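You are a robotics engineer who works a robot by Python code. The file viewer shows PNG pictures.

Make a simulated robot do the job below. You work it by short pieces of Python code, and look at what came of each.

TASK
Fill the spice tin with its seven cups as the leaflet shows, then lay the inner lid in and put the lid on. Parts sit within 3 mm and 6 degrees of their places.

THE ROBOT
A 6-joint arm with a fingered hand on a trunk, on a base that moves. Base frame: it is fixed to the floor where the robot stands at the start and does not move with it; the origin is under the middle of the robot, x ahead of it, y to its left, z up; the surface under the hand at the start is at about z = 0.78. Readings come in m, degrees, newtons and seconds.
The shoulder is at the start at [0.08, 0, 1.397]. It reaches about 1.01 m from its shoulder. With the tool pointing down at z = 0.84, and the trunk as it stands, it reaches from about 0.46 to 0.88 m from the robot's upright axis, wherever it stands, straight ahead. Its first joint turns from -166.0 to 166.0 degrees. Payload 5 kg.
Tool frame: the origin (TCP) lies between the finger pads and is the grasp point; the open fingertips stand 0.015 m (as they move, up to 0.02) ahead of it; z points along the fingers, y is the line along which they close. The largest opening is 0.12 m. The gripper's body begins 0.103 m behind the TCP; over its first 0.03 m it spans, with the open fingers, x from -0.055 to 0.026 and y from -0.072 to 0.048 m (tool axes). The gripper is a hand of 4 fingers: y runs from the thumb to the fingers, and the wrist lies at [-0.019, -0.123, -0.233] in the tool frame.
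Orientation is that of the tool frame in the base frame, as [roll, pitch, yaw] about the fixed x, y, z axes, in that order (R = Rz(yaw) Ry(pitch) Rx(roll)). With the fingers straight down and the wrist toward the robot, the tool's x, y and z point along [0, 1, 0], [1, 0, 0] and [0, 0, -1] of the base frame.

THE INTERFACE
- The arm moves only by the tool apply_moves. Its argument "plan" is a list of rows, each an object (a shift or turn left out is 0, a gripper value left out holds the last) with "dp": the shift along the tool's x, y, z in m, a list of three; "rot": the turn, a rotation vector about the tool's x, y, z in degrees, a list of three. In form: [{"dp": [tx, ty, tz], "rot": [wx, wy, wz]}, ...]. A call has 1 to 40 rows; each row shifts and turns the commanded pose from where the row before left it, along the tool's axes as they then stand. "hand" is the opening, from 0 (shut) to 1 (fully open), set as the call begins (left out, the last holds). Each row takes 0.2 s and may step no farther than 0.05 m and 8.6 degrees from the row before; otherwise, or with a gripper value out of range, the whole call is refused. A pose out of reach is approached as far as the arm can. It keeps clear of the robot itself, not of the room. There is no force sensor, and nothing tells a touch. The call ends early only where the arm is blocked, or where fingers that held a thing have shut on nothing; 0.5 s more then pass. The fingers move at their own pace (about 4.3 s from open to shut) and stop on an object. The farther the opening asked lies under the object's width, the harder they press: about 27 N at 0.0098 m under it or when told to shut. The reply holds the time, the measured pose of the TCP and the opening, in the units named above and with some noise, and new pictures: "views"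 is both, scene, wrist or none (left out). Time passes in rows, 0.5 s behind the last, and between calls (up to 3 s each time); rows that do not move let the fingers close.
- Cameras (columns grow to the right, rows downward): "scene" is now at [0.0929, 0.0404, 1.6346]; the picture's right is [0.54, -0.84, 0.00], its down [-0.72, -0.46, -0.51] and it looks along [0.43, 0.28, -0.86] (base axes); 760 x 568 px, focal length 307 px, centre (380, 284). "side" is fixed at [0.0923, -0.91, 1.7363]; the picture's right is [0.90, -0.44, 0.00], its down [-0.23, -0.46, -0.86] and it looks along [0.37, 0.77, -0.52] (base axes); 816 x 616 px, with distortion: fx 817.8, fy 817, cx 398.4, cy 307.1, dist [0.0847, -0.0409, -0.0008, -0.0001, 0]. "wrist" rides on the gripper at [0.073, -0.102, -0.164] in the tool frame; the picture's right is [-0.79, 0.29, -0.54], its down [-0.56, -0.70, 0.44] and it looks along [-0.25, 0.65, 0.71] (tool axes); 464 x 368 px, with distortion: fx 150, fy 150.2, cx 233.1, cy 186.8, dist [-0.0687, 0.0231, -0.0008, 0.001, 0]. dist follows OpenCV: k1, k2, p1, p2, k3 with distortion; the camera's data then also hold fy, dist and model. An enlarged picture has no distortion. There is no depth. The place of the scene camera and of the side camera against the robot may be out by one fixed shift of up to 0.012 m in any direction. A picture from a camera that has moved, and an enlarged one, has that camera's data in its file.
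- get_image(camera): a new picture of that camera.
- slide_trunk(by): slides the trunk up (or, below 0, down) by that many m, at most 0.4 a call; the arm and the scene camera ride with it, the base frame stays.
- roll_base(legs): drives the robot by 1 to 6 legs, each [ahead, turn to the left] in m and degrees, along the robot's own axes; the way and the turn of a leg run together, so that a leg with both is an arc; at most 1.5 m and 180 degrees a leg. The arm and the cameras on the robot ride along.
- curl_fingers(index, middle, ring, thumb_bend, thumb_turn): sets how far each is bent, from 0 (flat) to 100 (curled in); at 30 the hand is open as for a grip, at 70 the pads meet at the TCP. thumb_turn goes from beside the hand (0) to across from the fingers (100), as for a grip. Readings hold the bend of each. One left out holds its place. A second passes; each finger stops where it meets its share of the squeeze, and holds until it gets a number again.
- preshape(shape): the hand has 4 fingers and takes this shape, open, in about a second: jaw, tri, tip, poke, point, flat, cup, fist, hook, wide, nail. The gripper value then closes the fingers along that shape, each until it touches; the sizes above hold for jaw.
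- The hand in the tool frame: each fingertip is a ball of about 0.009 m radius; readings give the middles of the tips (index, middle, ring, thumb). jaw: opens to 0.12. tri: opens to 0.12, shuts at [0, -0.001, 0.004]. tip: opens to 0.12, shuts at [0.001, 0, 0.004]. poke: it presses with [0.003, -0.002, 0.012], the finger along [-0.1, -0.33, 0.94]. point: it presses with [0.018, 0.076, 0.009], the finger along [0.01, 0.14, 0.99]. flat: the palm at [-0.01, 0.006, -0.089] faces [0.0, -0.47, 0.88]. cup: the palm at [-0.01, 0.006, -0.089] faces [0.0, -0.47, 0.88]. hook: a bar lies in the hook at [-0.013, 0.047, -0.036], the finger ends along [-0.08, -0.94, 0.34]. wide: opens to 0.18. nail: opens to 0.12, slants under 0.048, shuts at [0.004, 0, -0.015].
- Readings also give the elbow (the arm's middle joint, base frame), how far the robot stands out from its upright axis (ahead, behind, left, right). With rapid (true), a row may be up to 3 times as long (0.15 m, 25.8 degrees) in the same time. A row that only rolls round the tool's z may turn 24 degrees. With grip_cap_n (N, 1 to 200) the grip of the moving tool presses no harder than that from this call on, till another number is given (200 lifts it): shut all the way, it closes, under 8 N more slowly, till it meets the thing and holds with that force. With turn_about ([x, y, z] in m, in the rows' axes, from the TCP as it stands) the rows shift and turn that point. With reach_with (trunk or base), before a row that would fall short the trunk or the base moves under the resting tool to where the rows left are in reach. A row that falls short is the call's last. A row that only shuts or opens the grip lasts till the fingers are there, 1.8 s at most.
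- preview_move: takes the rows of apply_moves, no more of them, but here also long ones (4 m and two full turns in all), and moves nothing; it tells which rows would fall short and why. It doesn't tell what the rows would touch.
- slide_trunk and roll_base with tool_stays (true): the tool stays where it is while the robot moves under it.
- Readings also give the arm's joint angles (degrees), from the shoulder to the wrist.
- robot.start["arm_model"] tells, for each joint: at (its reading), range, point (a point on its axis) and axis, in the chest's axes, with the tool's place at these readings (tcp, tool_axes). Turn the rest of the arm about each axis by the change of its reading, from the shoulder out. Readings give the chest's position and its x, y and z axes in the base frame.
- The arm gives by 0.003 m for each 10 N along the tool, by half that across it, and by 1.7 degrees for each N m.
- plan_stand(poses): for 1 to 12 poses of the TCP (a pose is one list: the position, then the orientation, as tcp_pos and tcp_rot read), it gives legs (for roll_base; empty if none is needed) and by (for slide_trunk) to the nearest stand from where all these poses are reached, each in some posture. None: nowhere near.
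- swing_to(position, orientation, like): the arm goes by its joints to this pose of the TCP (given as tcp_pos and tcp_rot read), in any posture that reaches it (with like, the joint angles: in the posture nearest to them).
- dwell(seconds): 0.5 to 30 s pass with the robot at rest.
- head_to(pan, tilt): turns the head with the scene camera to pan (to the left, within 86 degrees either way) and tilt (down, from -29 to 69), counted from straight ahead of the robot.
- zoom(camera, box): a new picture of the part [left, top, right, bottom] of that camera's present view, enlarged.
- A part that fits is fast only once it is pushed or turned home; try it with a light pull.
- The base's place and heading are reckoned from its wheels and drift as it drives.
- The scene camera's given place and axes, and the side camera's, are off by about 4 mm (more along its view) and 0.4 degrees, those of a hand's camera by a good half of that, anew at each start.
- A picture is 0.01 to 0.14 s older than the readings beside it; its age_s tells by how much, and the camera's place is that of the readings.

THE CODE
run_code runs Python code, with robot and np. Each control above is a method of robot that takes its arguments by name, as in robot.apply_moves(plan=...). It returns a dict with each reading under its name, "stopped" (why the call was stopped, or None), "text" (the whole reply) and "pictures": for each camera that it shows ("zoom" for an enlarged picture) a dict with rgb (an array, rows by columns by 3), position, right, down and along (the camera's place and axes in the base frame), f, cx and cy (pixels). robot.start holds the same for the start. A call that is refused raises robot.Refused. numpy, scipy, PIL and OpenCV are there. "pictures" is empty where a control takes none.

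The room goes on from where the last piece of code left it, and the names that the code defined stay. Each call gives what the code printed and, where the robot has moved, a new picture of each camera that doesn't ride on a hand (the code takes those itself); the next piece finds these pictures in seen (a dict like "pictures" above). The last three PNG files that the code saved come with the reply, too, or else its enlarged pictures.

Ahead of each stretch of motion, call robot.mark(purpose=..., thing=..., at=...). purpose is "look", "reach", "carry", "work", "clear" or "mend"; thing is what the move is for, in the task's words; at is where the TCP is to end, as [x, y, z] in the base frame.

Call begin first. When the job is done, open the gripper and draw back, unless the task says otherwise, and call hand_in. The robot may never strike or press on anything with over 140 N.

Request:
begin()

```text
The code runs in /workdir/runs/start0.
t: 0.0
tcp_pos: [0.5887, 0.4041, 1.0127]
tcp_rot: [180.0, 0.0, 89.9]
grip_width: 0.1197
shape: jaw
bend: [30.0, 30.0, 30.0, 30.0, 97.0]
fingertips: [[0.0084, 0.0682, 0.0037], [-0.0142, 0.0692, 0.0046], [-0.0357, 0.0683, -0.0003], [0.0002, -0.0688, 0.0021]]
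joint angles: [-45.0, 32.2, 0.0, 94.4, -25.4, -97.8, 34.9]
elbow: [0.2619, 0.1794, 1.0748]
trunk travel left (down, up): [-0.676, 0.164]
robot x, y, heading: [-0.0044, -0.0002, 0.1]
stands out: [0.681, 0.296, 0.496, 0.338]
chest position: [-0.0001, -0.0001, 1.3974]
chest axes: [[1.0, 0.0, -0.0001], [0.0, 1.0, -0.0001], [0.0001, 0.0001, 1.0]]
head pan, tilt: [32.6, 59.0]
at 0 s; pictures: scene, side
```

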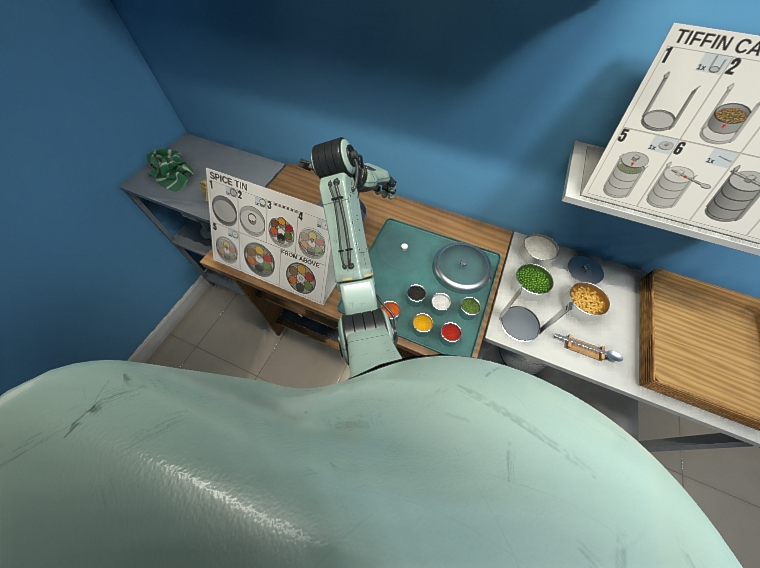

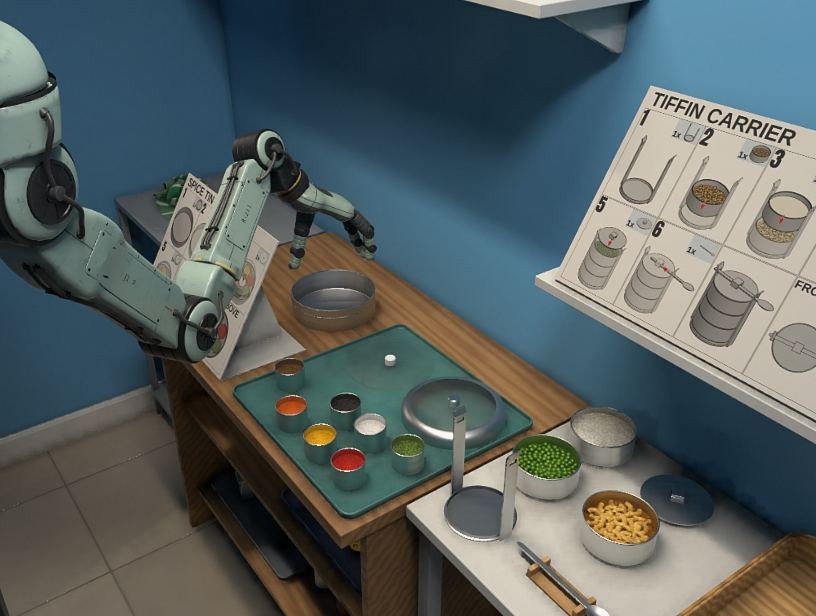

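```python
from PIL import Image
import json
print(robot.start.keys())
print(robot.start['arm_model'])
def save(p,name):
    Image.fromarray(np.asarray(p['rgb']).astype(np.uint8)).save(name)
r=robot.zoom(camera='scene',box=[195,160,345,310]); save(r['pictures']['zoom'],'a.png'); print(r['text']); print({k:v for k,v in r['pictures']['zoom'].items() if k!='rgb'}, r['pictures']['zoom']['rgb'].shape)
r=robot.zoom(camera='scene',box=[360,210,510,360]); save(r['pictures']['zoom'],'b.png')
r=robot.zoom(camera='side',box=[230,250,540,520]); save(r['pictures']['zoom'],'c.png')
```

```text
dict_keys(['stopped', 'text', 't', 'tcp_pos', 'tcp_rot', 'grip_width', 'shape', 'bend', 'fingertips', 'joint angles', 'elbow', 'trunk travel left (down, up)', 'robot x, y, heading', 'stands out', 'chest position', 'chest axes', 'head pan, tilt', 'pictures', 'arm_model'])
{'at': [-44.99, 32.23, 0.0, 94.43, -25.42, -97.78, 34.92], 'range': [[-164.0, 164.0], [-66.0, 124.0], [0.0, 0.0], [2.0, 147.0], [-164.0, 164.0], [-115.0, 115.0], [-172.0, 172.0]], 'point': [[0.0799, -0.0002, 0.1051], [0.0799, -0.0002, 0.0001], [0.126, 0.0459, -0.1032], [0.2566, 0.1765, -0.3236], [0.3347, 0.2545, -0.2897], [0.4658, 0.3855, -0.1517], [0.5079, 0.3856, -0.2076]], 'axis': [[0.0001, 0.0001, -1.0], [0.7069, -0.7073, 0.0], [0.0, 0.0, 0.0], [0.7069, -0.7073, 0.0], [0.5673, 0.567, 0.5972], [0.4572, -0.82, 0.3442], [0.6018, 0.0003, -0.7987]], 'slides': [False, False, False, False, False, False, False], 'tcp': [0.5887, 0.4051, -0.3847], 'tool_axes': [[-0.0001, 1.0, 0.0003], [1.0, 0.0001, -0.0001], [-0.0001, 0.0003, -1.0]]}
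3.79 times; it has an f, cx and cy of its own
{'position': array([0.0929, 0.0404, 1.6346]), 'right': array([ 5.391e-01, -8.422e-01,  1.000e-04]), 'down': array([-0.7222, -0.4623, -0.5146]), 'along': array([ 0.4334,  0.2774, -0.8574]), 'f': 1161.1, 'cx': 796.5, 'cy': 469.5, 'age_s': 0.043} (568, 760, 3)
at 0 s; pictures: a.png, b.png, c.png
```

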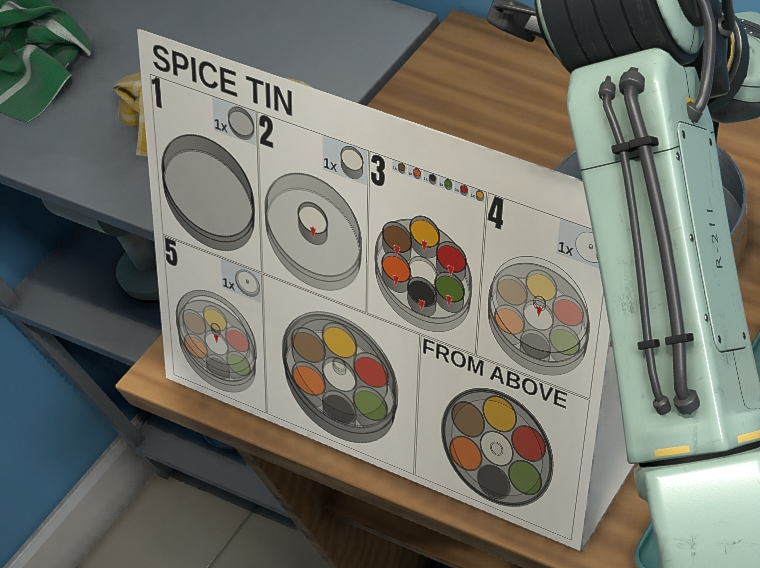

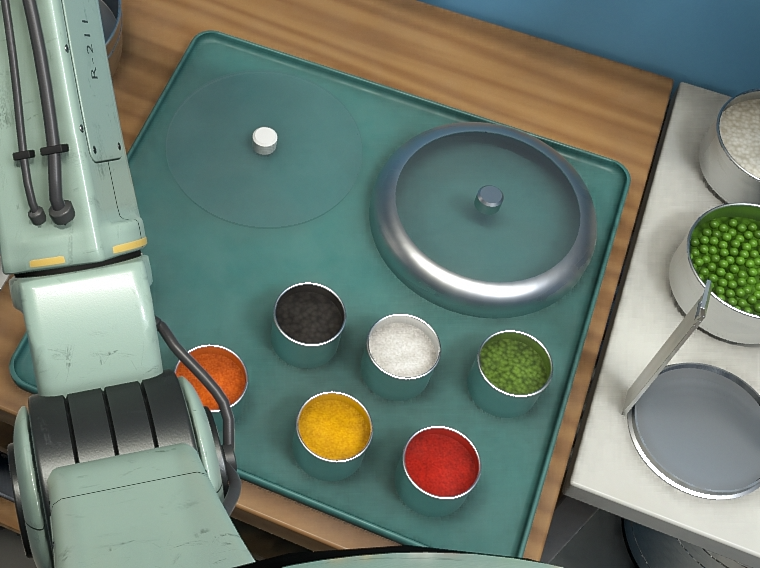

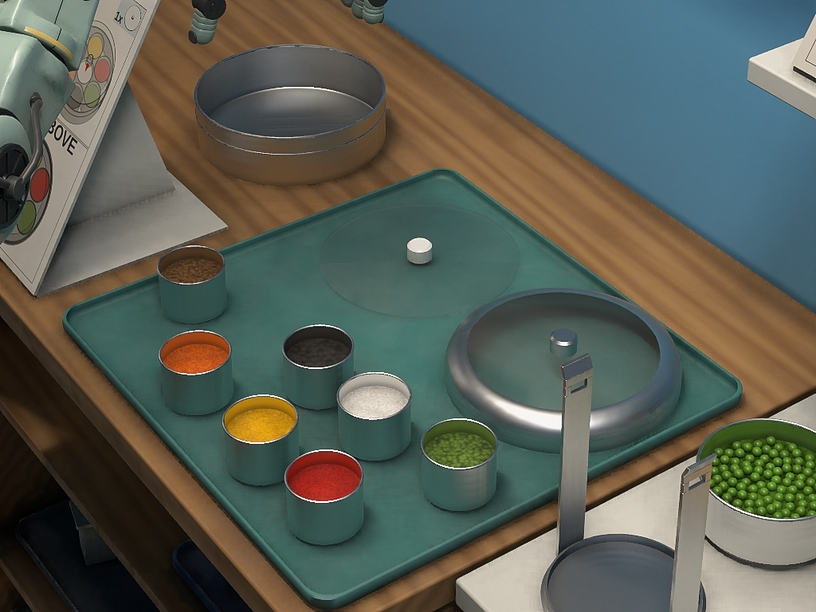

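```python
Z={}
def zm(cam,box,name):
    r=robot.zoom(camera=cam,box=box); p=r['pictures']['zoom']; save(p,name+'.png'); Z[name]=p; return p
p=zm('scene',[250,185,335,255],'a')
p=zm('scene',[240,235,330,305],'b')
p=zm('side',[275,250,395,340],'c')
```

```text
at 0 s; pictures: a.png, b.png, c.png
```

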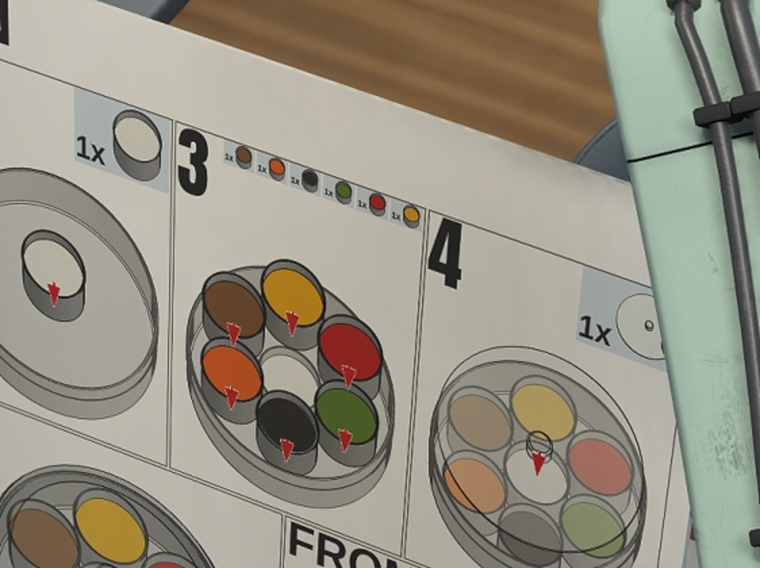

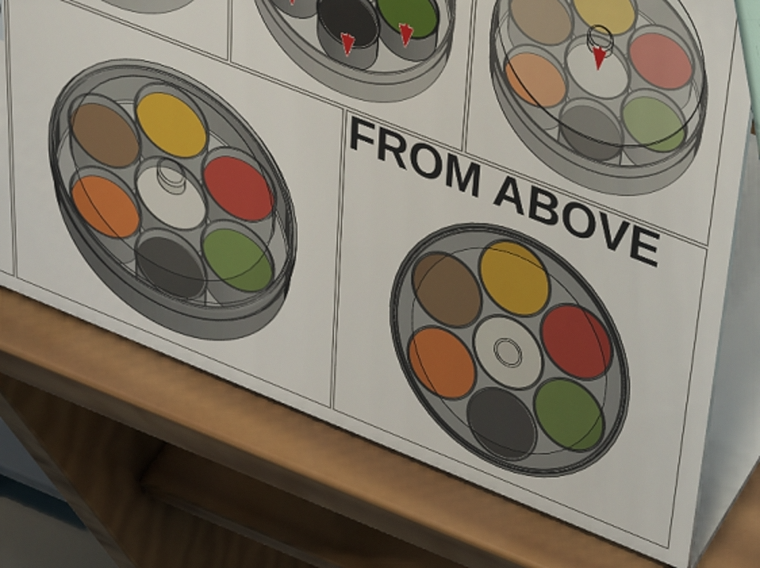

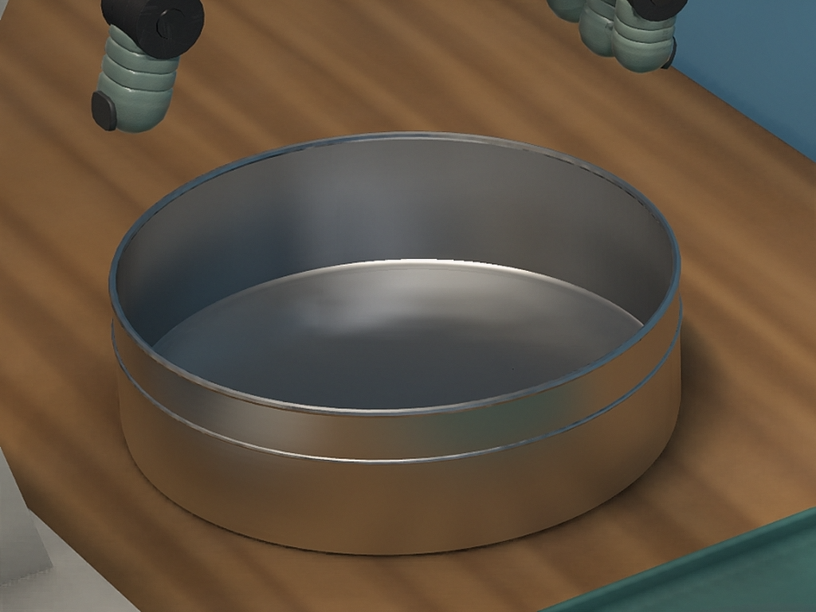

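```python
r=robot.get_image(camera='wrist'); p=r['pictures']['wrist']; Z['w0']=p; print({k:v for k,v in p.items() if k!='rgb'})
Image.fromarray(p['rgb']).resize((928,736),Image.LANCZOS).save('a.png')
Z['tin_side']=Z['c']; Z['leaf1']=Z['a']; Z['leaf2']=Z['b']
p=zm('side',[260,345,440,500],'cups_side')
p=zm('scene',[380,270,490,355],'cups_scene')
print({k:v for k,v in robot.start['pictures']['side'].items() if k!='rgb'})
```

```text
{'position': array([0.4865, 0.4785, 1.1756]), 'right': array([ 0.2872, -0.7897,  0.5421]), 'down': array([-0.7015, -0.5588, -0.4424]), 'along': array([ 0.6522, -0.2532, -0.7145]), 'f': 150.0, 'cx': 233.1, 'cy': 186.8, 'fy': 150.2, 'dist': array([-0.0687,  0.0231, -0.0008,  0.001 ,  0.    ]), 'model': 'radial', 'age_s': 0.054}
{'position': array([ 0.0923, -0.91  ,  1.7363]), 'right': array([ 0.8991, -0.4378,  0.    ]), 'down': array([-0.2261, -0.4643, -0.8563]), 'along': array([ 0.3749,  0.7699, -0.5164]), 'f': 817.8, 'cx': 398.4, 'cy': 307.1, 'fy': 817.0, 'dist': array([ 0.0847, -0.0409, -0.0008, -0.0001,  0.    ]), 'model': 'radial', 'age_s': 0.071}
at 0 s; pictures: a.png, cups_side.png, cups_scene.png
```

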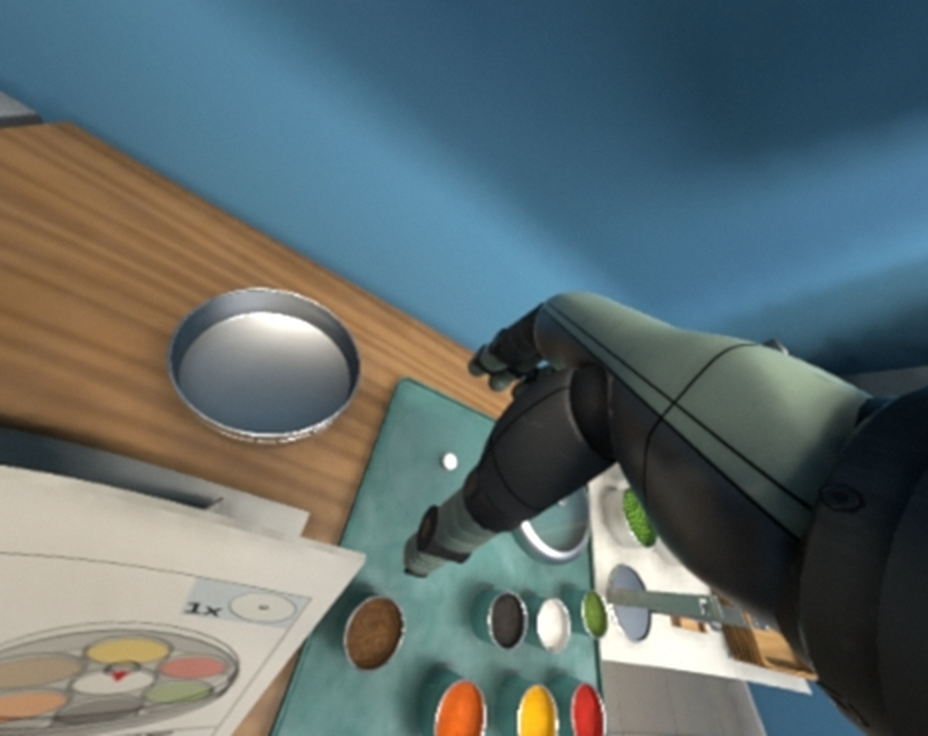

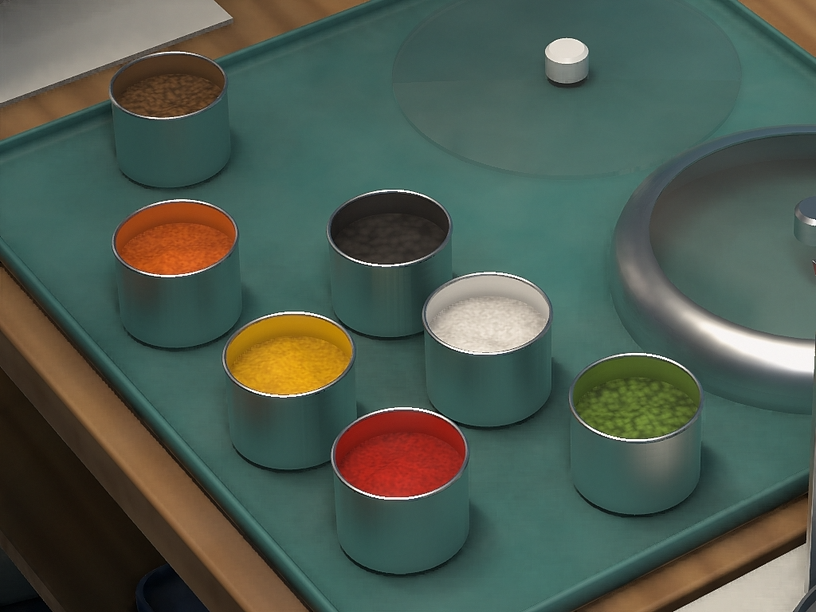

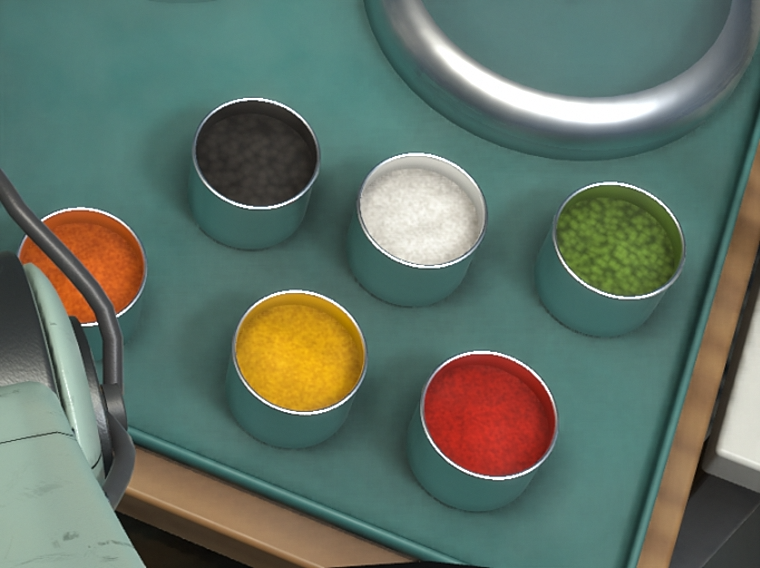

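```python
import cv2
from scipy.optimize import least_squares, minimize
from scipy.spatial.transform import Rotation as Rot
from scipy import ndimage as ndi
def camR(p):
    M=np.array([p['right'],p['down'],p['along']],float)
    u,s,vt=np.linalg.svd(M); return u@vt
def proj(p,X):
    X=np.atleast_2d(X); c=(X-p['position'])@camR(p).T
    x=c[:,0]/c[:,2]; y=c[:,1]/c[:,2]
    if 'dist' in p and p['dist'] is not None:
        k1,k2,p1,p2,k3=p['dist']; r2=x*x+y*y; f=1+k1*r2+k2*r2**2+k3*r2**3
        x,y=x*f+2*p1*x*y+p2*(r2+2*x*x), y*f+p1*(r2+2*y*y)+2*p2*x*y
    return np.c_[p['f']*x+p['cx'],p.get('fy',p['f'])*y+p['cy']]
def ray(p,uv):
    uv=np.atleast_2d(np.array(uv,float))
    K=np.array([[p['f'],0,p['cx']],[0,p.get('fy',p['f']),p['cy']],[0,0,1]])
    if 'dist' in p and p['dist'] is not None:
        xy=cv2.undistortPointsIter(uv[:,None,:],K,np.array(p['dist'],float),None,None,(3,100,1e-9))[:,0,:]
    else: xy=(uv-K[:2,2])/[K[0,0],K[1,1]]
    d=np.c_[xy,np.ones(len(xy))]@camR(p); return d/np.linalg.norm(d,axis=1)[:,None]
def onz(p,uv,z):
    d=ray(p,uv); return p['position']+d*((z-p['position'][2])/d[:,2])[:,None]
def tri(obs):
    A=np.zeros((3,3)); b=np.zeros(3)
    for p,uv in obs:
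        d=ray(p,uv)[0]; M=np.eye(3)-np.outer(d,d); A+=M; b+=M@p['position']
    X=np.linalg.solve(A,b)
    return X,[np.linalg.norm(np.cross(X-p['position'],ray(p,uv)[0])) for p,uv in obs]
np.set_printoptions(precision=4,suppress=True,linewidth=160)
sc={'black':(256,153),'white':(422,210),'green':(618,240),'yellow':(299,352),'red':(489,415),'orange':(82,266)}
sd={'black':(390,227),'white':(487,312),'green':(636,397),'yellow':(289,353),'red':(400,453),'orange':(176,237),'brown':(169,85)}
wr={'black':(507,619),'white':(553,623),'green':(594,613),'brown':(374,632)}
for k in sc: print(k,tri([(Z['cups_scene'],sc[k]),(Z['cups_side'],sd[k])]))
for k in wr:
    print(k,'w-side',tri([(Z['w0'],np.array(wr[k])/2-.25),(Z['cups_side'],sd[k])]))
    if k in sc: print(k,'w-scene',tri([(Z['w0'],np.array(wr[k])/2-.25),(Z['cups_scene'],sc[k])]))
print('tin',tri([(Z['w0'],np.array([264,360])/2-.25),(Z['tin_side'],(396,268))]))
```

```text
black (array([0.5272, 0.1911, 0.8278]), [np.float64(0.005731433967096303), np.float64(0.005731433967096162)])
white (array([0.5412, 0.115 , 0.8288]), [np.float64(0.005468868371467484), np.float64(0.005468868371467438)])
green (array([0.5746, 0.036 , 0.8285]), [np.float64(0.005198522639730661), np.float64(0.005198522639730843)])
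yellow (array([0.4532, 0.1286, 0.8269]), [np.float64(0.005071712175159857), np.float64(0.005071712175159744)])
red (array([0.4709, 0.0479, 0.8274]), [np.float64(0.004837669691358681), np.float64(0.004837669691358644)])
orange (array([0.4374, 0.2279, 0.8264]), [np.float64(0.005731581725829098), np.float64(0.005731581725828946)])
black w-side (array([0.5207, 0.1895, 0.8259]), [np.float64(0.000969519504311527), np.float64(0.0009695195043116302)])
black w-scene (array([0.5241, 0.1926, 0.8341]), [np.float64(0.005825566077002345), np.float64(0.005825566077002177)])
white w-side (array([0.5359, 0.1145, 0.8262]), [np.float64(0.00046812191061585507), np.float64(0.0004681219106158355)])
white w-scene (array([0.5395, 0.1168, 0.8322]), [np.float64(0.0054815695591923525), np.float64(0.005481569559192301)])
green w-side (array([0.5688, 0.0351, 0.8261]), [np.float64(0.0011177868172124593), np.float64(0.0011177868172124992)])
green w-scene (array([0.572 , 0.0378, 0.8319]), [np.float64(0.005928912899632472), np.float64(0.005928912899632544)])
brown w-side (array([0.468 , 0.342 , 0.8245]), [np.float64(0.001313512029495899), np.float64(0.001313512029495923)])
tin (array([0.6533, 0.5858, 0.8205]), [np.float64(0.005223239923977774), np.float64(0.005223239923977437)])
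at 0 s; pictures: none, as the robot has not moved
```

```python
p=zm('scene',[205,160,345,310],'leaf_all')
p=zm('scene',[235,215,345,310],'leaf3')
p=zm('wrist',[70,130,190,230],'tin_w0')
print({k:v for k,v in p.items() if k!='rgb'},p['rgb'].shape)
```

```text
{'position': array([0.4865, 0.4785, 1.1756]), 'right': array([ 0.2872, -0.7897,  0.5421]), 'down': array([-0.7015, -0.5588, -0.4424]), 'along': array([ 0.6522, -0.2532, -0.7145]), 'f': 531.6, 'cx': 614.5, 'cy': 211.4, 'age_s': 0.054} (374, 464, 3)
at 0 s; pictures: leaf_all.png, leaf3.png, tin_w0.png
```

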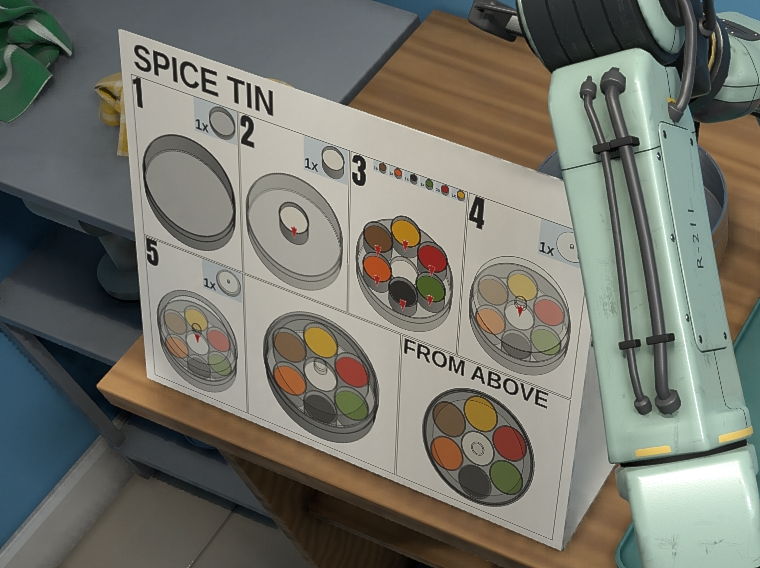

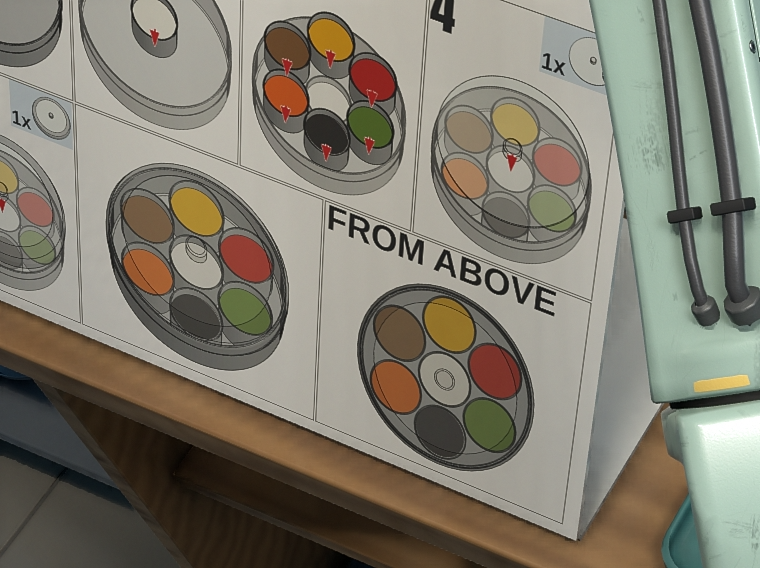

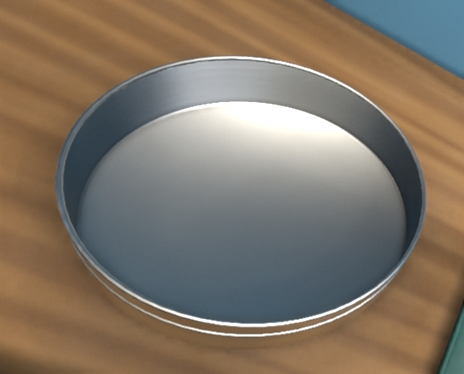

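```python
src=np.float32([[346,111],[706,249],[669,547],[334,408]])
dst=np.float32([[0,0],[800,0],[800,800],[0,800]])+20
H=cv2.getPerspectiveTransform(src,dst)
im=cv2.warpPerspective(Z['leaf2']['rgb'],H,(840,840),flags=cv2.INTER_CUBIC)
Image.fromarray(im).save('a.png')
print('leaflet bottom',onz(Z['leaf_all'],[[147,377],[562,549]],0.78))
S=robot.start['pictures']['side']; C=robot.start['pictures']['scene']
print('top right',tri([(S,(279,241)),(Z['w0'],(182.3,277))]))
print('top left',tri([(S,(189,173)),(Z['leaf_all'],(119,29))]))
print('bottom right',tri([(S,(220,379)),(Z['leaf_all'],(562,549))]))
print('foot',tri([(S,(305,350)),(Z['w0'],(154,256))]))
print('tray',onz(S,[[234,391],[401,324],[534,422],[349,518]],0.785))
print('table corner',onz(S,[[340,538],[573,391],[330,231]],0.78))
p=zm('side',[280,200,400,290],'hand_side')
p=zm('scene',[320,140,420,215],'hand_scene')
```

```text
leaflet bottom [[0.3003 0.8481 0.78  ]
 [0.3647 0.4254 0.78  ]]
top right (array([0.4995, 0.4419, 1.0421]), [np.float64(0.0002630480787174), np.float64(0.0002630480787175015)])
top left (array([0.4388, 0.8591, 1.0454]), [np.float64(0.00981472838369316), np.float64(0.00981472838369301)])
bottom right (array([0.357 , 0.4232, 0.782 ]), [np.float64(0.006670641955275551), np.float64(0.006670641955275526)])
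foot (array([0.5385, 0.4497, 0.7768]), [np.float64(0.0008881290257912171), np.float64(0.0008881290257912875)])
tray [[ 0.3628  0.3657  0.785 ]
 [ 0.7568  0.4416  0.785 ]
 [ 0.8273  0.0354  0.785 ]
 [ 0.4318 -0.0354  0.785 ]]
table corner [[ 0.4051 -0.0629  0.78  ]
 [ 0.9518  0.0864  0.78  ]
 [ 0.7947  0.9502  0.78  ]]
at 0 s; pictures: a.png, hand_side.png, hand_scene.png
```

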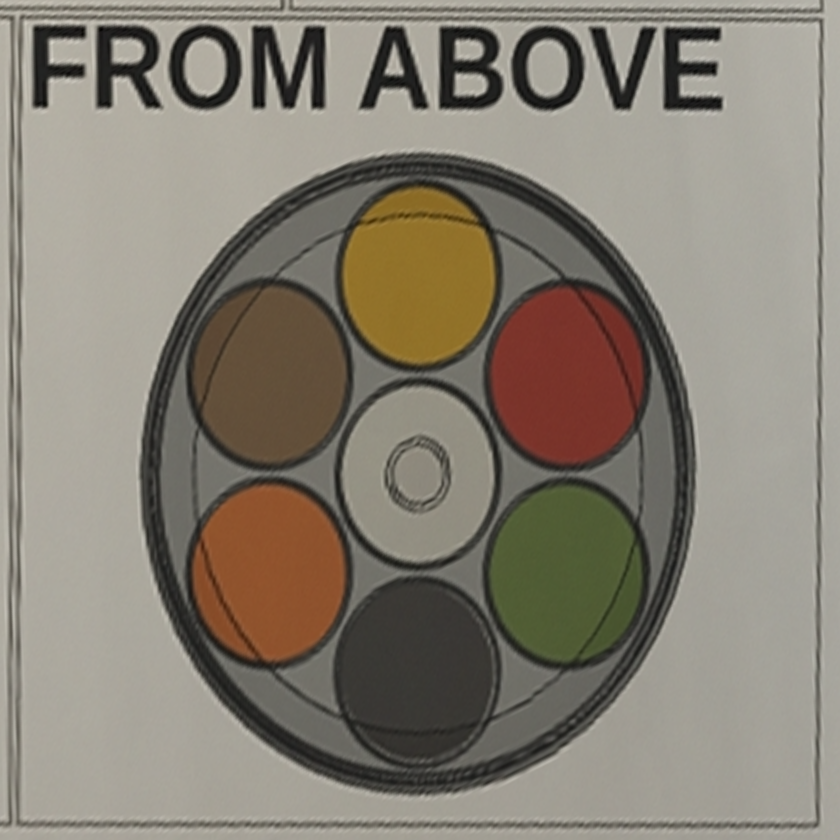

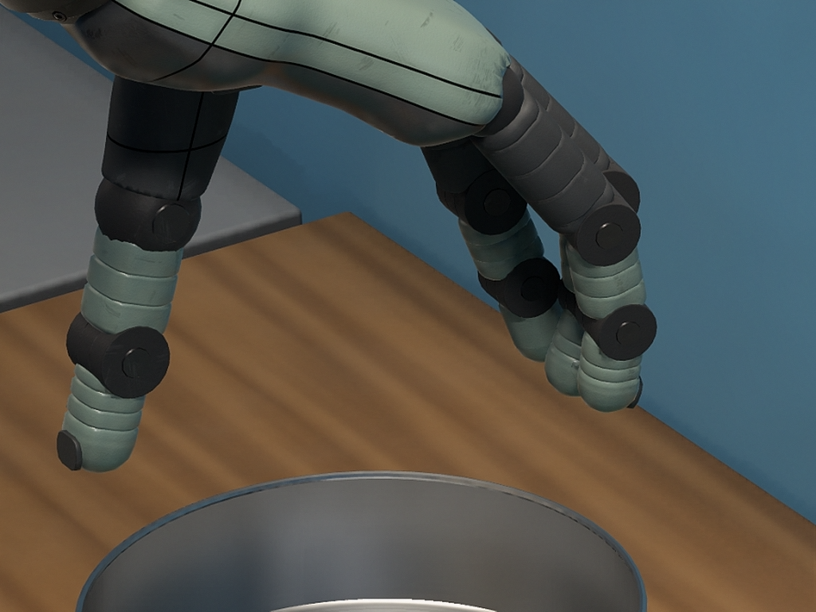

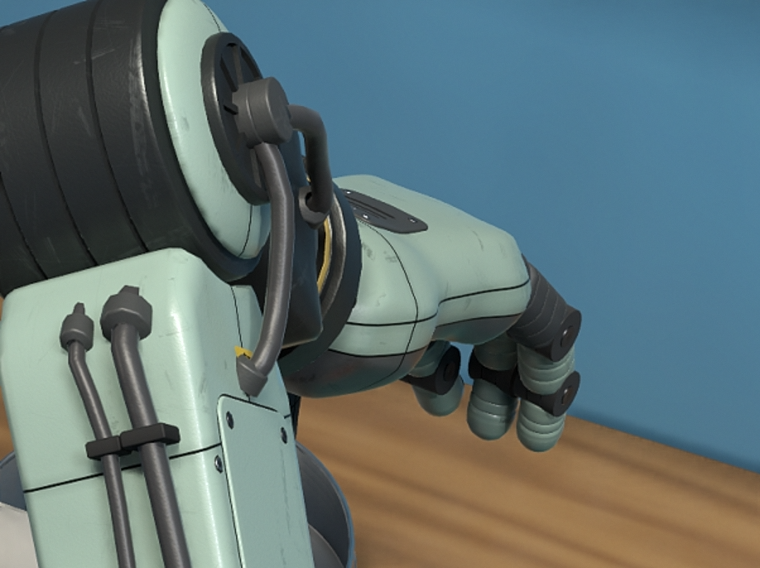

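```python
def Rof(r): return Rot.from_euler('xyz',r['tcp_rot'],degrees=True).as_matrix()
def tipsW(r): return np.array(r['tcp_pos'])+np.array(r['fingertips'])@Rof(r).T
def draw(p,curves=(),balls=(),pts=(),name='a.png',scale=1):
    im=np.ascontiguousarray(p['rgb']).astype(np.uint8).copy()
    if scale!=1: im=cv2.resize(im,None,fx=scale,fy=scale,interpolation=cv2.INTER_CUBIC)
    f=lambda uv:(np.asarray(uv)+.5)*scale-.5
    for c in curves:
        for q in f(proj(p,c)):
            if abs(q).max()<5000: cv2.circle(im,tuple(int(v*16) for v in q),12,(255,0,255),-1,cv2.LINE_AA,4)
    for X,rad in balls:
        q=f(proj(p,X))[0]; d=(X-p['position'])@camR(p)[2]
        cv2.circle(im,tuple(int(v*16) for v in q),int(16*scale*rad*p['f']/d),(255,0,0),1,cv2.LINE_AA,4)
    for q in pts: cv2.circle(im,tuple(int(v*16) for v in f(q)),12,(0,255,0),-1,cv2.LINE_AA,4)
    Image.fromarray(im).save(name)
r0=robot.start
T=tipsW(r0); print(T)
draw(Z['hand_side'],balls=[(t,.009) for t in T],name='a.png')
draw(Z['hand_scene'],balls=[(t,.009) for t in T],name='b.png')
p=zm('wrist',[170,160,300,300],'hand_w')
draw(p,balls=[(t,.009) for t in T],name='c.png',scale=2)
rs=[robot.get_image(camera='wrist') for i in range(5)]
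print(rs[0].keys())
for r in rs: print(r['pictures']['wrist']['position'],r['pictures']['wrist']['along'])
print(onz(C,[[200,263],[400,342]],0.78), onz(C,[[400,197],[512,232]],0.78))
```

```text
[[0.6569 0.4124 1.009 ]
 [0.6579 0.3898 1.0081]
 [0.6569 0.3683 1.013 ]
 [0.5199 0.4044 1.0106]]
dict_keys(['stopped', 'text', 'taken', 'pictures'])
[0.4865 0.4785 1.1756] [ 0.6522 -0.2532 -0.7145]
[0.4865 0.4785 1.1756] [ 0.6522 -0.2532 -0.7145]
[0.4865 0.4785 1.1756] [ 0.6522 -0.2532 -0.7145]
[0.4865 0.4785 1.1756] [ 0.6522 -0.2532 -0.7145]
[0.4865 0.4785 1.1756] [ 0.6522 -0.2532 -0.7145]
[[0.2658 0.8755 0.78  ]
 [0.3901 0.1612 0.78  ]] [[0.902  0.4652 0.78  ]
 [0.9673 0.0328 0.78  ]]
at 0 s; pictures: b.png, hand_w.png, c.png
```

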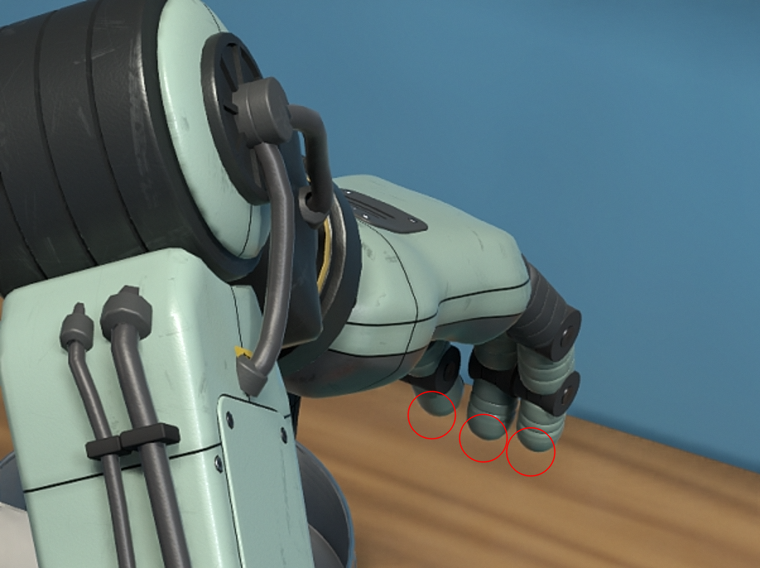

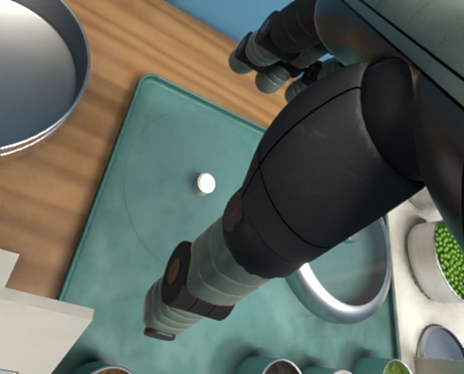

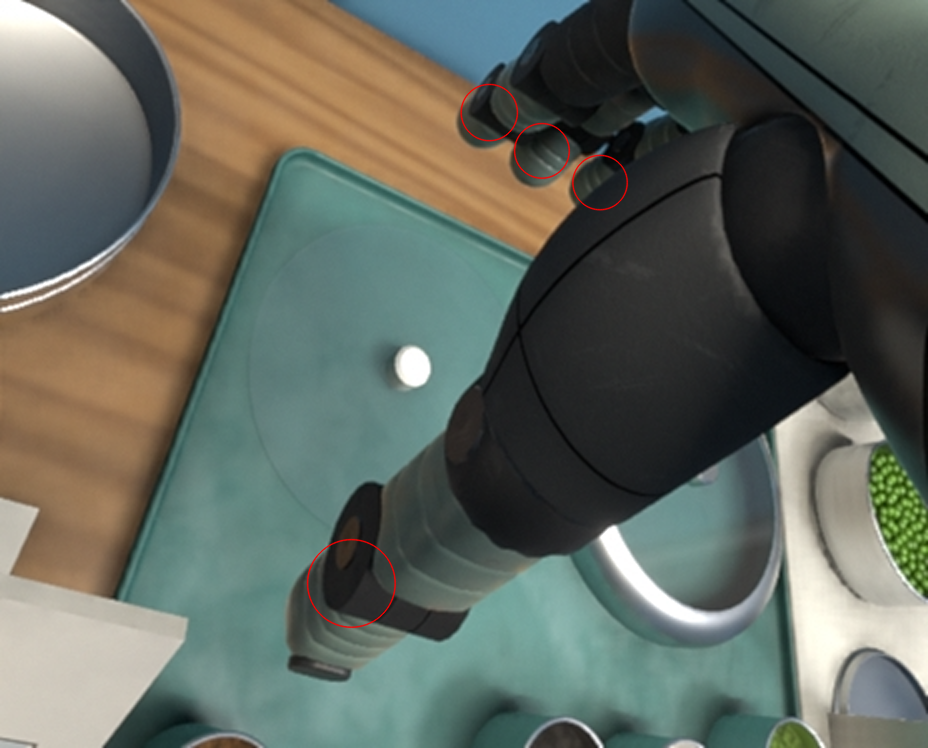

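View /workdir/runs/start0/a.png

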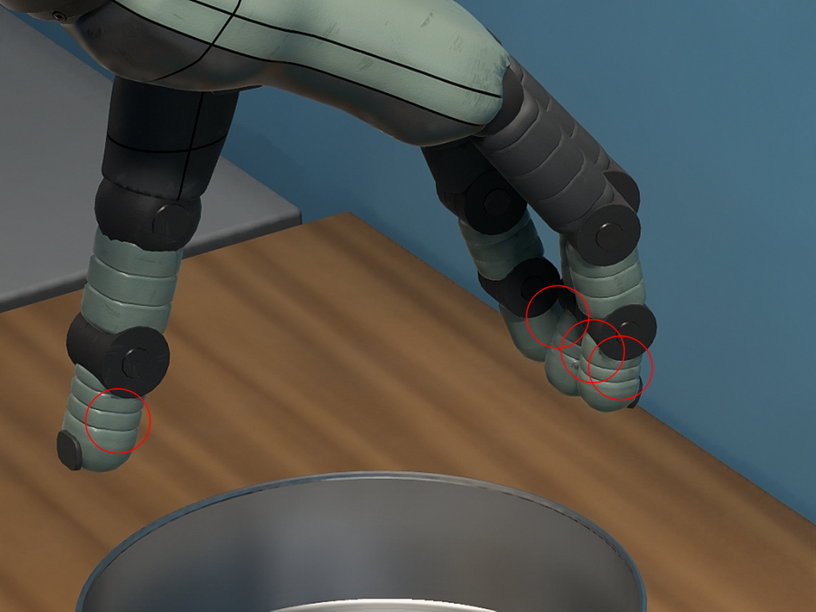

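```python
def circ(c,r,n=90,a0=0,a1=360):
    a=np.radians(np.linspace(a0,a1,n,endpoint=False)); return np.array(c)+r*np.c_[np.cos(a),np.sin(a),0*a]
def zoom_at(cam,X,half,name,base=None):
    if base is None: base=robot.get_image(camera=cam)['pictures'][cam]
    q=proj(base,X)[0]; h,w=base['rgb'].shape[:2]
    hw=half*w/h
    x0=np.clip(q[0]-hw,0,w-2*hw); y0=np.clip(q[1]-half,0,h-2*half)
    return zm(cam,[int(x0),int(y0),int(x0+2*hw),int(y0+2*half)],name)
p=zoom_at('side',[0.50,0.10,0.81],51,'cs1')
p=zoom_at('side',[0.72,0.115,0.80],51,'lid_side')
p=zoom_at('side',[0.67,0.30,0.79],51,'inner_side')
```

```text
at 0 s; pictures: cs1.png, lid_side.png, inner_side.png
```

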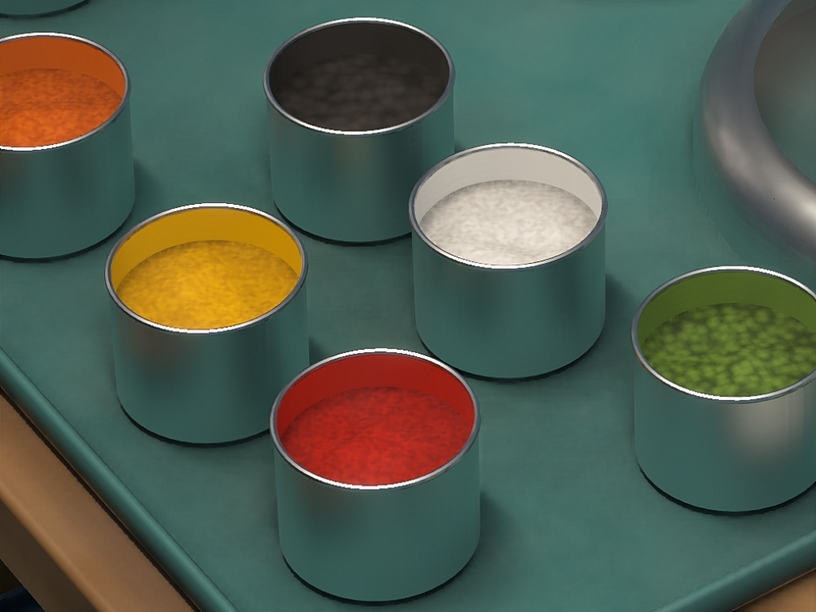

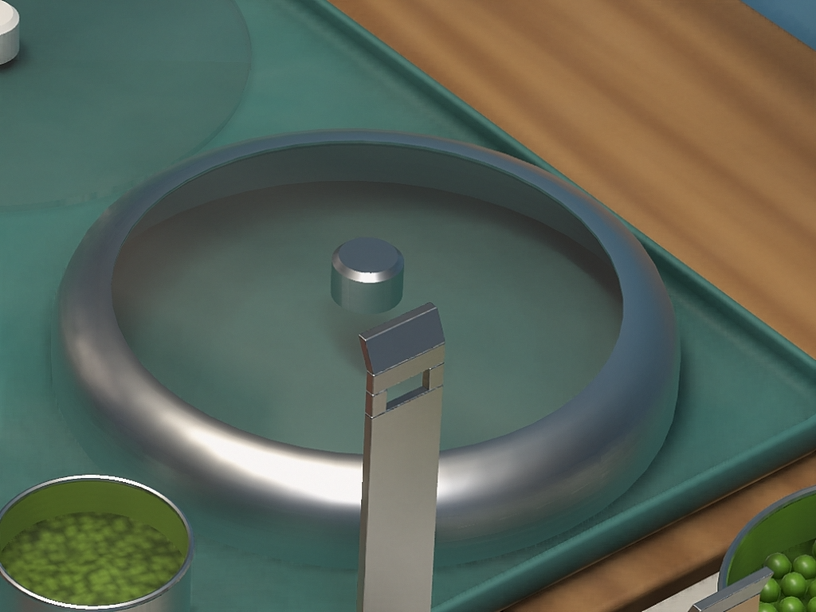

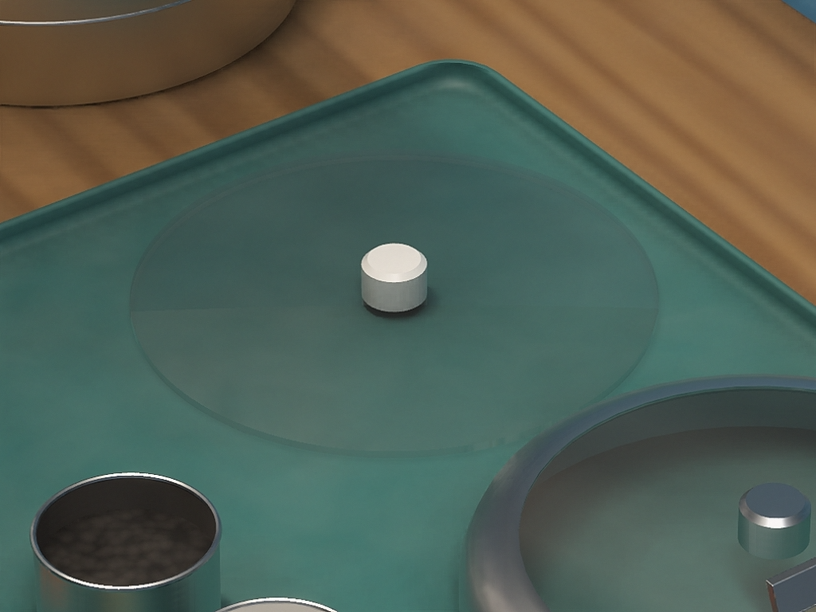

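```python
def ridge(p,c,r,win=0.002,n=120,mode='ridge',axis=None,thr=6,sig=None):
    X=circ([0,0,0],r,n)
    if axis is not None: X=X@axis.T
    X=X+c
    q=proj(p,X); t=np.roll(q,-1,0)-np.roll(q,1,0); t/=np.linalg.norm(t,axis=1)[:,None]
    nrm=np.c_[t[:,1],-t[:,0]]; 
    if np.mean(np.sum(nrm*(q-q.mean(0)),1))<0: nrm=-nrm
    ppm=p['f']/((np.array(c)-p['position'])@camR(p)[2])
    w=max(2.5,win*ppm); s=np.arange(-w-4,w+4.01,0.25)
    g=p['rgb'].astype(float).min(2) if mode=='ridge' else p['rgb'].astype(float).mean(2)
    h,wd=g.shape; out=[]
    sg=sig or max(0.8,0.0004*ppm)
    for i in range(n):
        P=q[i]+s[:,None]*nrm[i]
        if P.min()<1 or P[:,0].max()>wd-2 or P[:,1].max()>h-2: continue
        v=np.mean([ndi.map_coordinates(g,(P+k*t[i]).T[::-1],order=1) for k in (-1.5,0,1.5)],0)
        if mode=='ridge': d=-ndi.gaussian_filter1d(v,sg*4,order=2,mode='nearest',truncate=6)*(sg*4)**2
        elif mode=='edge': d=abs(ndi.gaussian_filter1d(v,sg*4,order=1,mode='nearest'))*(sg*4)
        elif mode=='up': d=ndi.gaussian_filter1d(v,sg*4,order=1,mode='nearest')*(sg*4)
        elif mode=='dn': d=-ndi.gaussian_filter1d(v,sg*4,order=1,mode='nearest')*(sg*4)
        d[abs(s)>w]=-1e9; j=d.argmax()
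        if d[j]>thr and abs(s[j])<w-0.3: out.append(P[j])
    return np.array(out).reshape(-1,2)
def cres_rays(o,d,c,r,nv=(0,0,1)):
    nv=np.array(nv,float)
    t=((c-o)@nv)/(d@nv); P=o+d*t[:,None]-c; rr=np.linalg.norm(P,axis=1); e=P/rr[:,None]
    tg=np.cross(nv,e); m=np.cross(tg,d); m/=np.linalg.norm(m,axis=1)[:,None]
    return (rr-r)*abs(np.sum(e*m,1))
def fitc(p,c,r,fixr=False,wins=(0.005,0.002,0.001),mode='ridge',thr=4,n=120):
    c=np.array(c,float)
    for w in wins:
        uv=ridge(p,c,r,w,mode=mode,thr=thr,n=n)
        if len(uv)<10: return None
        d=ray(p,uv)
        f=lambda x:cres_rays(p['position'],d,np.r_[x[:2],c[2]],r if fixr else x[2])
        s=least_squares(f,np.r_[c[:2],r],loss='cauchy',f_scale=w/5,x_scale=.001)
        c=np.r_[s.x[:2],c[2]]; r=r if fixr else s.x[2]
    e=f(s.x); ok=abs(e)<0.0007
    return c,r,uv[ok],e[ok].std()
cups={}; OBS=[]
for k in sd:
    c0=onz(Z['cups_side'],sd[k],0.826)[0]
    p=zoom_at('side',c0,51,'s_'+k,S)
    c,r,uv,e=fitc(p,c0,0.0285,wins=(.003,.0015,.001)); cups[k]=c; print(k,'side',c,round(r,4),len(uv),round(e,5)); OBS.append(dict(cam='side',p=p,id=k,uv=uv,pose=0))
for k in sc:
    c0=onz(Z['cups_scene'],sc[k],0.826)[0]; p=Z['cups_scene']
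    c,r,uv,e=fitc(p,c0,0.0285,wins=(.003,.0015,.001)); print(k,'scene',c,round(r,4),len(uv),round(e,5)); OBS.append(dict(cam='scene',p=p,id=k,uv=uv,pose=0))
for k in ['brown','black','white','green']:
    p=zoom_at('wrist',cups[k],30,'w_'+k,Z['w0']); c0=onz(Z['w0'],np.array(wr[k])/2-.25,0.826)[0]
    c,r,uv,e=fitc(p,c0,0.0285,wins=(.003,.0015,.001)); print(k,'wrist',c,round(r,4),len(uv),round(e,5)); OBS.append(dict(cam='wrist',p=p,id=k,uv=uv,pose=0))
draw(p,pts=uv,name='a.png',scale=2)
p=Z['tin_side']; c,r,uv,e=fitc(p,onz(p,(396,268),0.83)[0],0.092,wins=(.004,.002,.001)); print('tin',c,r,len(uv),e); draw(p,pts=uv,name='b.png'); OBS.append(dict(cam='side',p=p,id='tin',uv=uv,pose=0))
p=Z['tin_w0']; c,r,uv,e=fitc(p,onz(p,[(57,190),(426,190),(245,58),(255,326)],0.83).mean(0),0.092,wins=(.008,.004,.002,.001)); print('tin',c,r,len(uv),e); draw(p,pts=uv,name='c.png',scale=2); OBS.append(dict(cam='wrist',p=p,id='tin',uv=uv,pose=0))
```

```text
black side [0.5211 0.1895 0.826 ] 0.0278 120 0.00013
white side [0.5357 0.115  0.826 ] 0.0275 114 0.00028
green side [0.5701 0.036  0.826 ] 0.0278 114 0.00016
yellow side [0.4476 0.1268 0.826 ] 0.0279 120 0.00012
red side [0.4662 0.0473 0.826 ] 0.0279 120 0.00013
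orange side [0.4309 0.2252 0.826 ] 0.0279 120 0.00012
brown side [0.4681 0.3404 0.826 ] 0.0278 119 0.00013
black scene [0.5349 0.1925 0.826 ] 0.0282 120 0.00016
white scene [0.5492 0.1161 0.826 ] 0.0283 93 0.00017
green scene [0.5826 0.0361 0.826 ] 0.0282 120 0.00022
yellow scene [0.4596 0.1293 0.826 ] 0.0282 120 0.00016
red scene [0.4773 0.0484 0.826 ] 0.0282 120 0.00014
orange scene [0.4439 0.2293 0.826 ] 0.0282 81 0.00014
brown wrist [0.4677 0.3407 0.826 ] 0.0278 120 6e-05
black wrist [0.5196 0.1875 0.826 ] 0.0282 117 0.00019
white wrist [0.5342 0.1112 0.826 ] 0.0283 97 0.00015
green wrist [0.5677 0.0313 0.826 ] 0.0282 103 0.00014
tin [0.654  0.5734 0.83  ] 0.09286561910792082 70 0.00021247872630317444
tin [0.6566 0.5754 0.83  ] 0.09359565288394911 96 0.00021976297753928633
at 0 s; pictures: a.png, b.png, c.png
```

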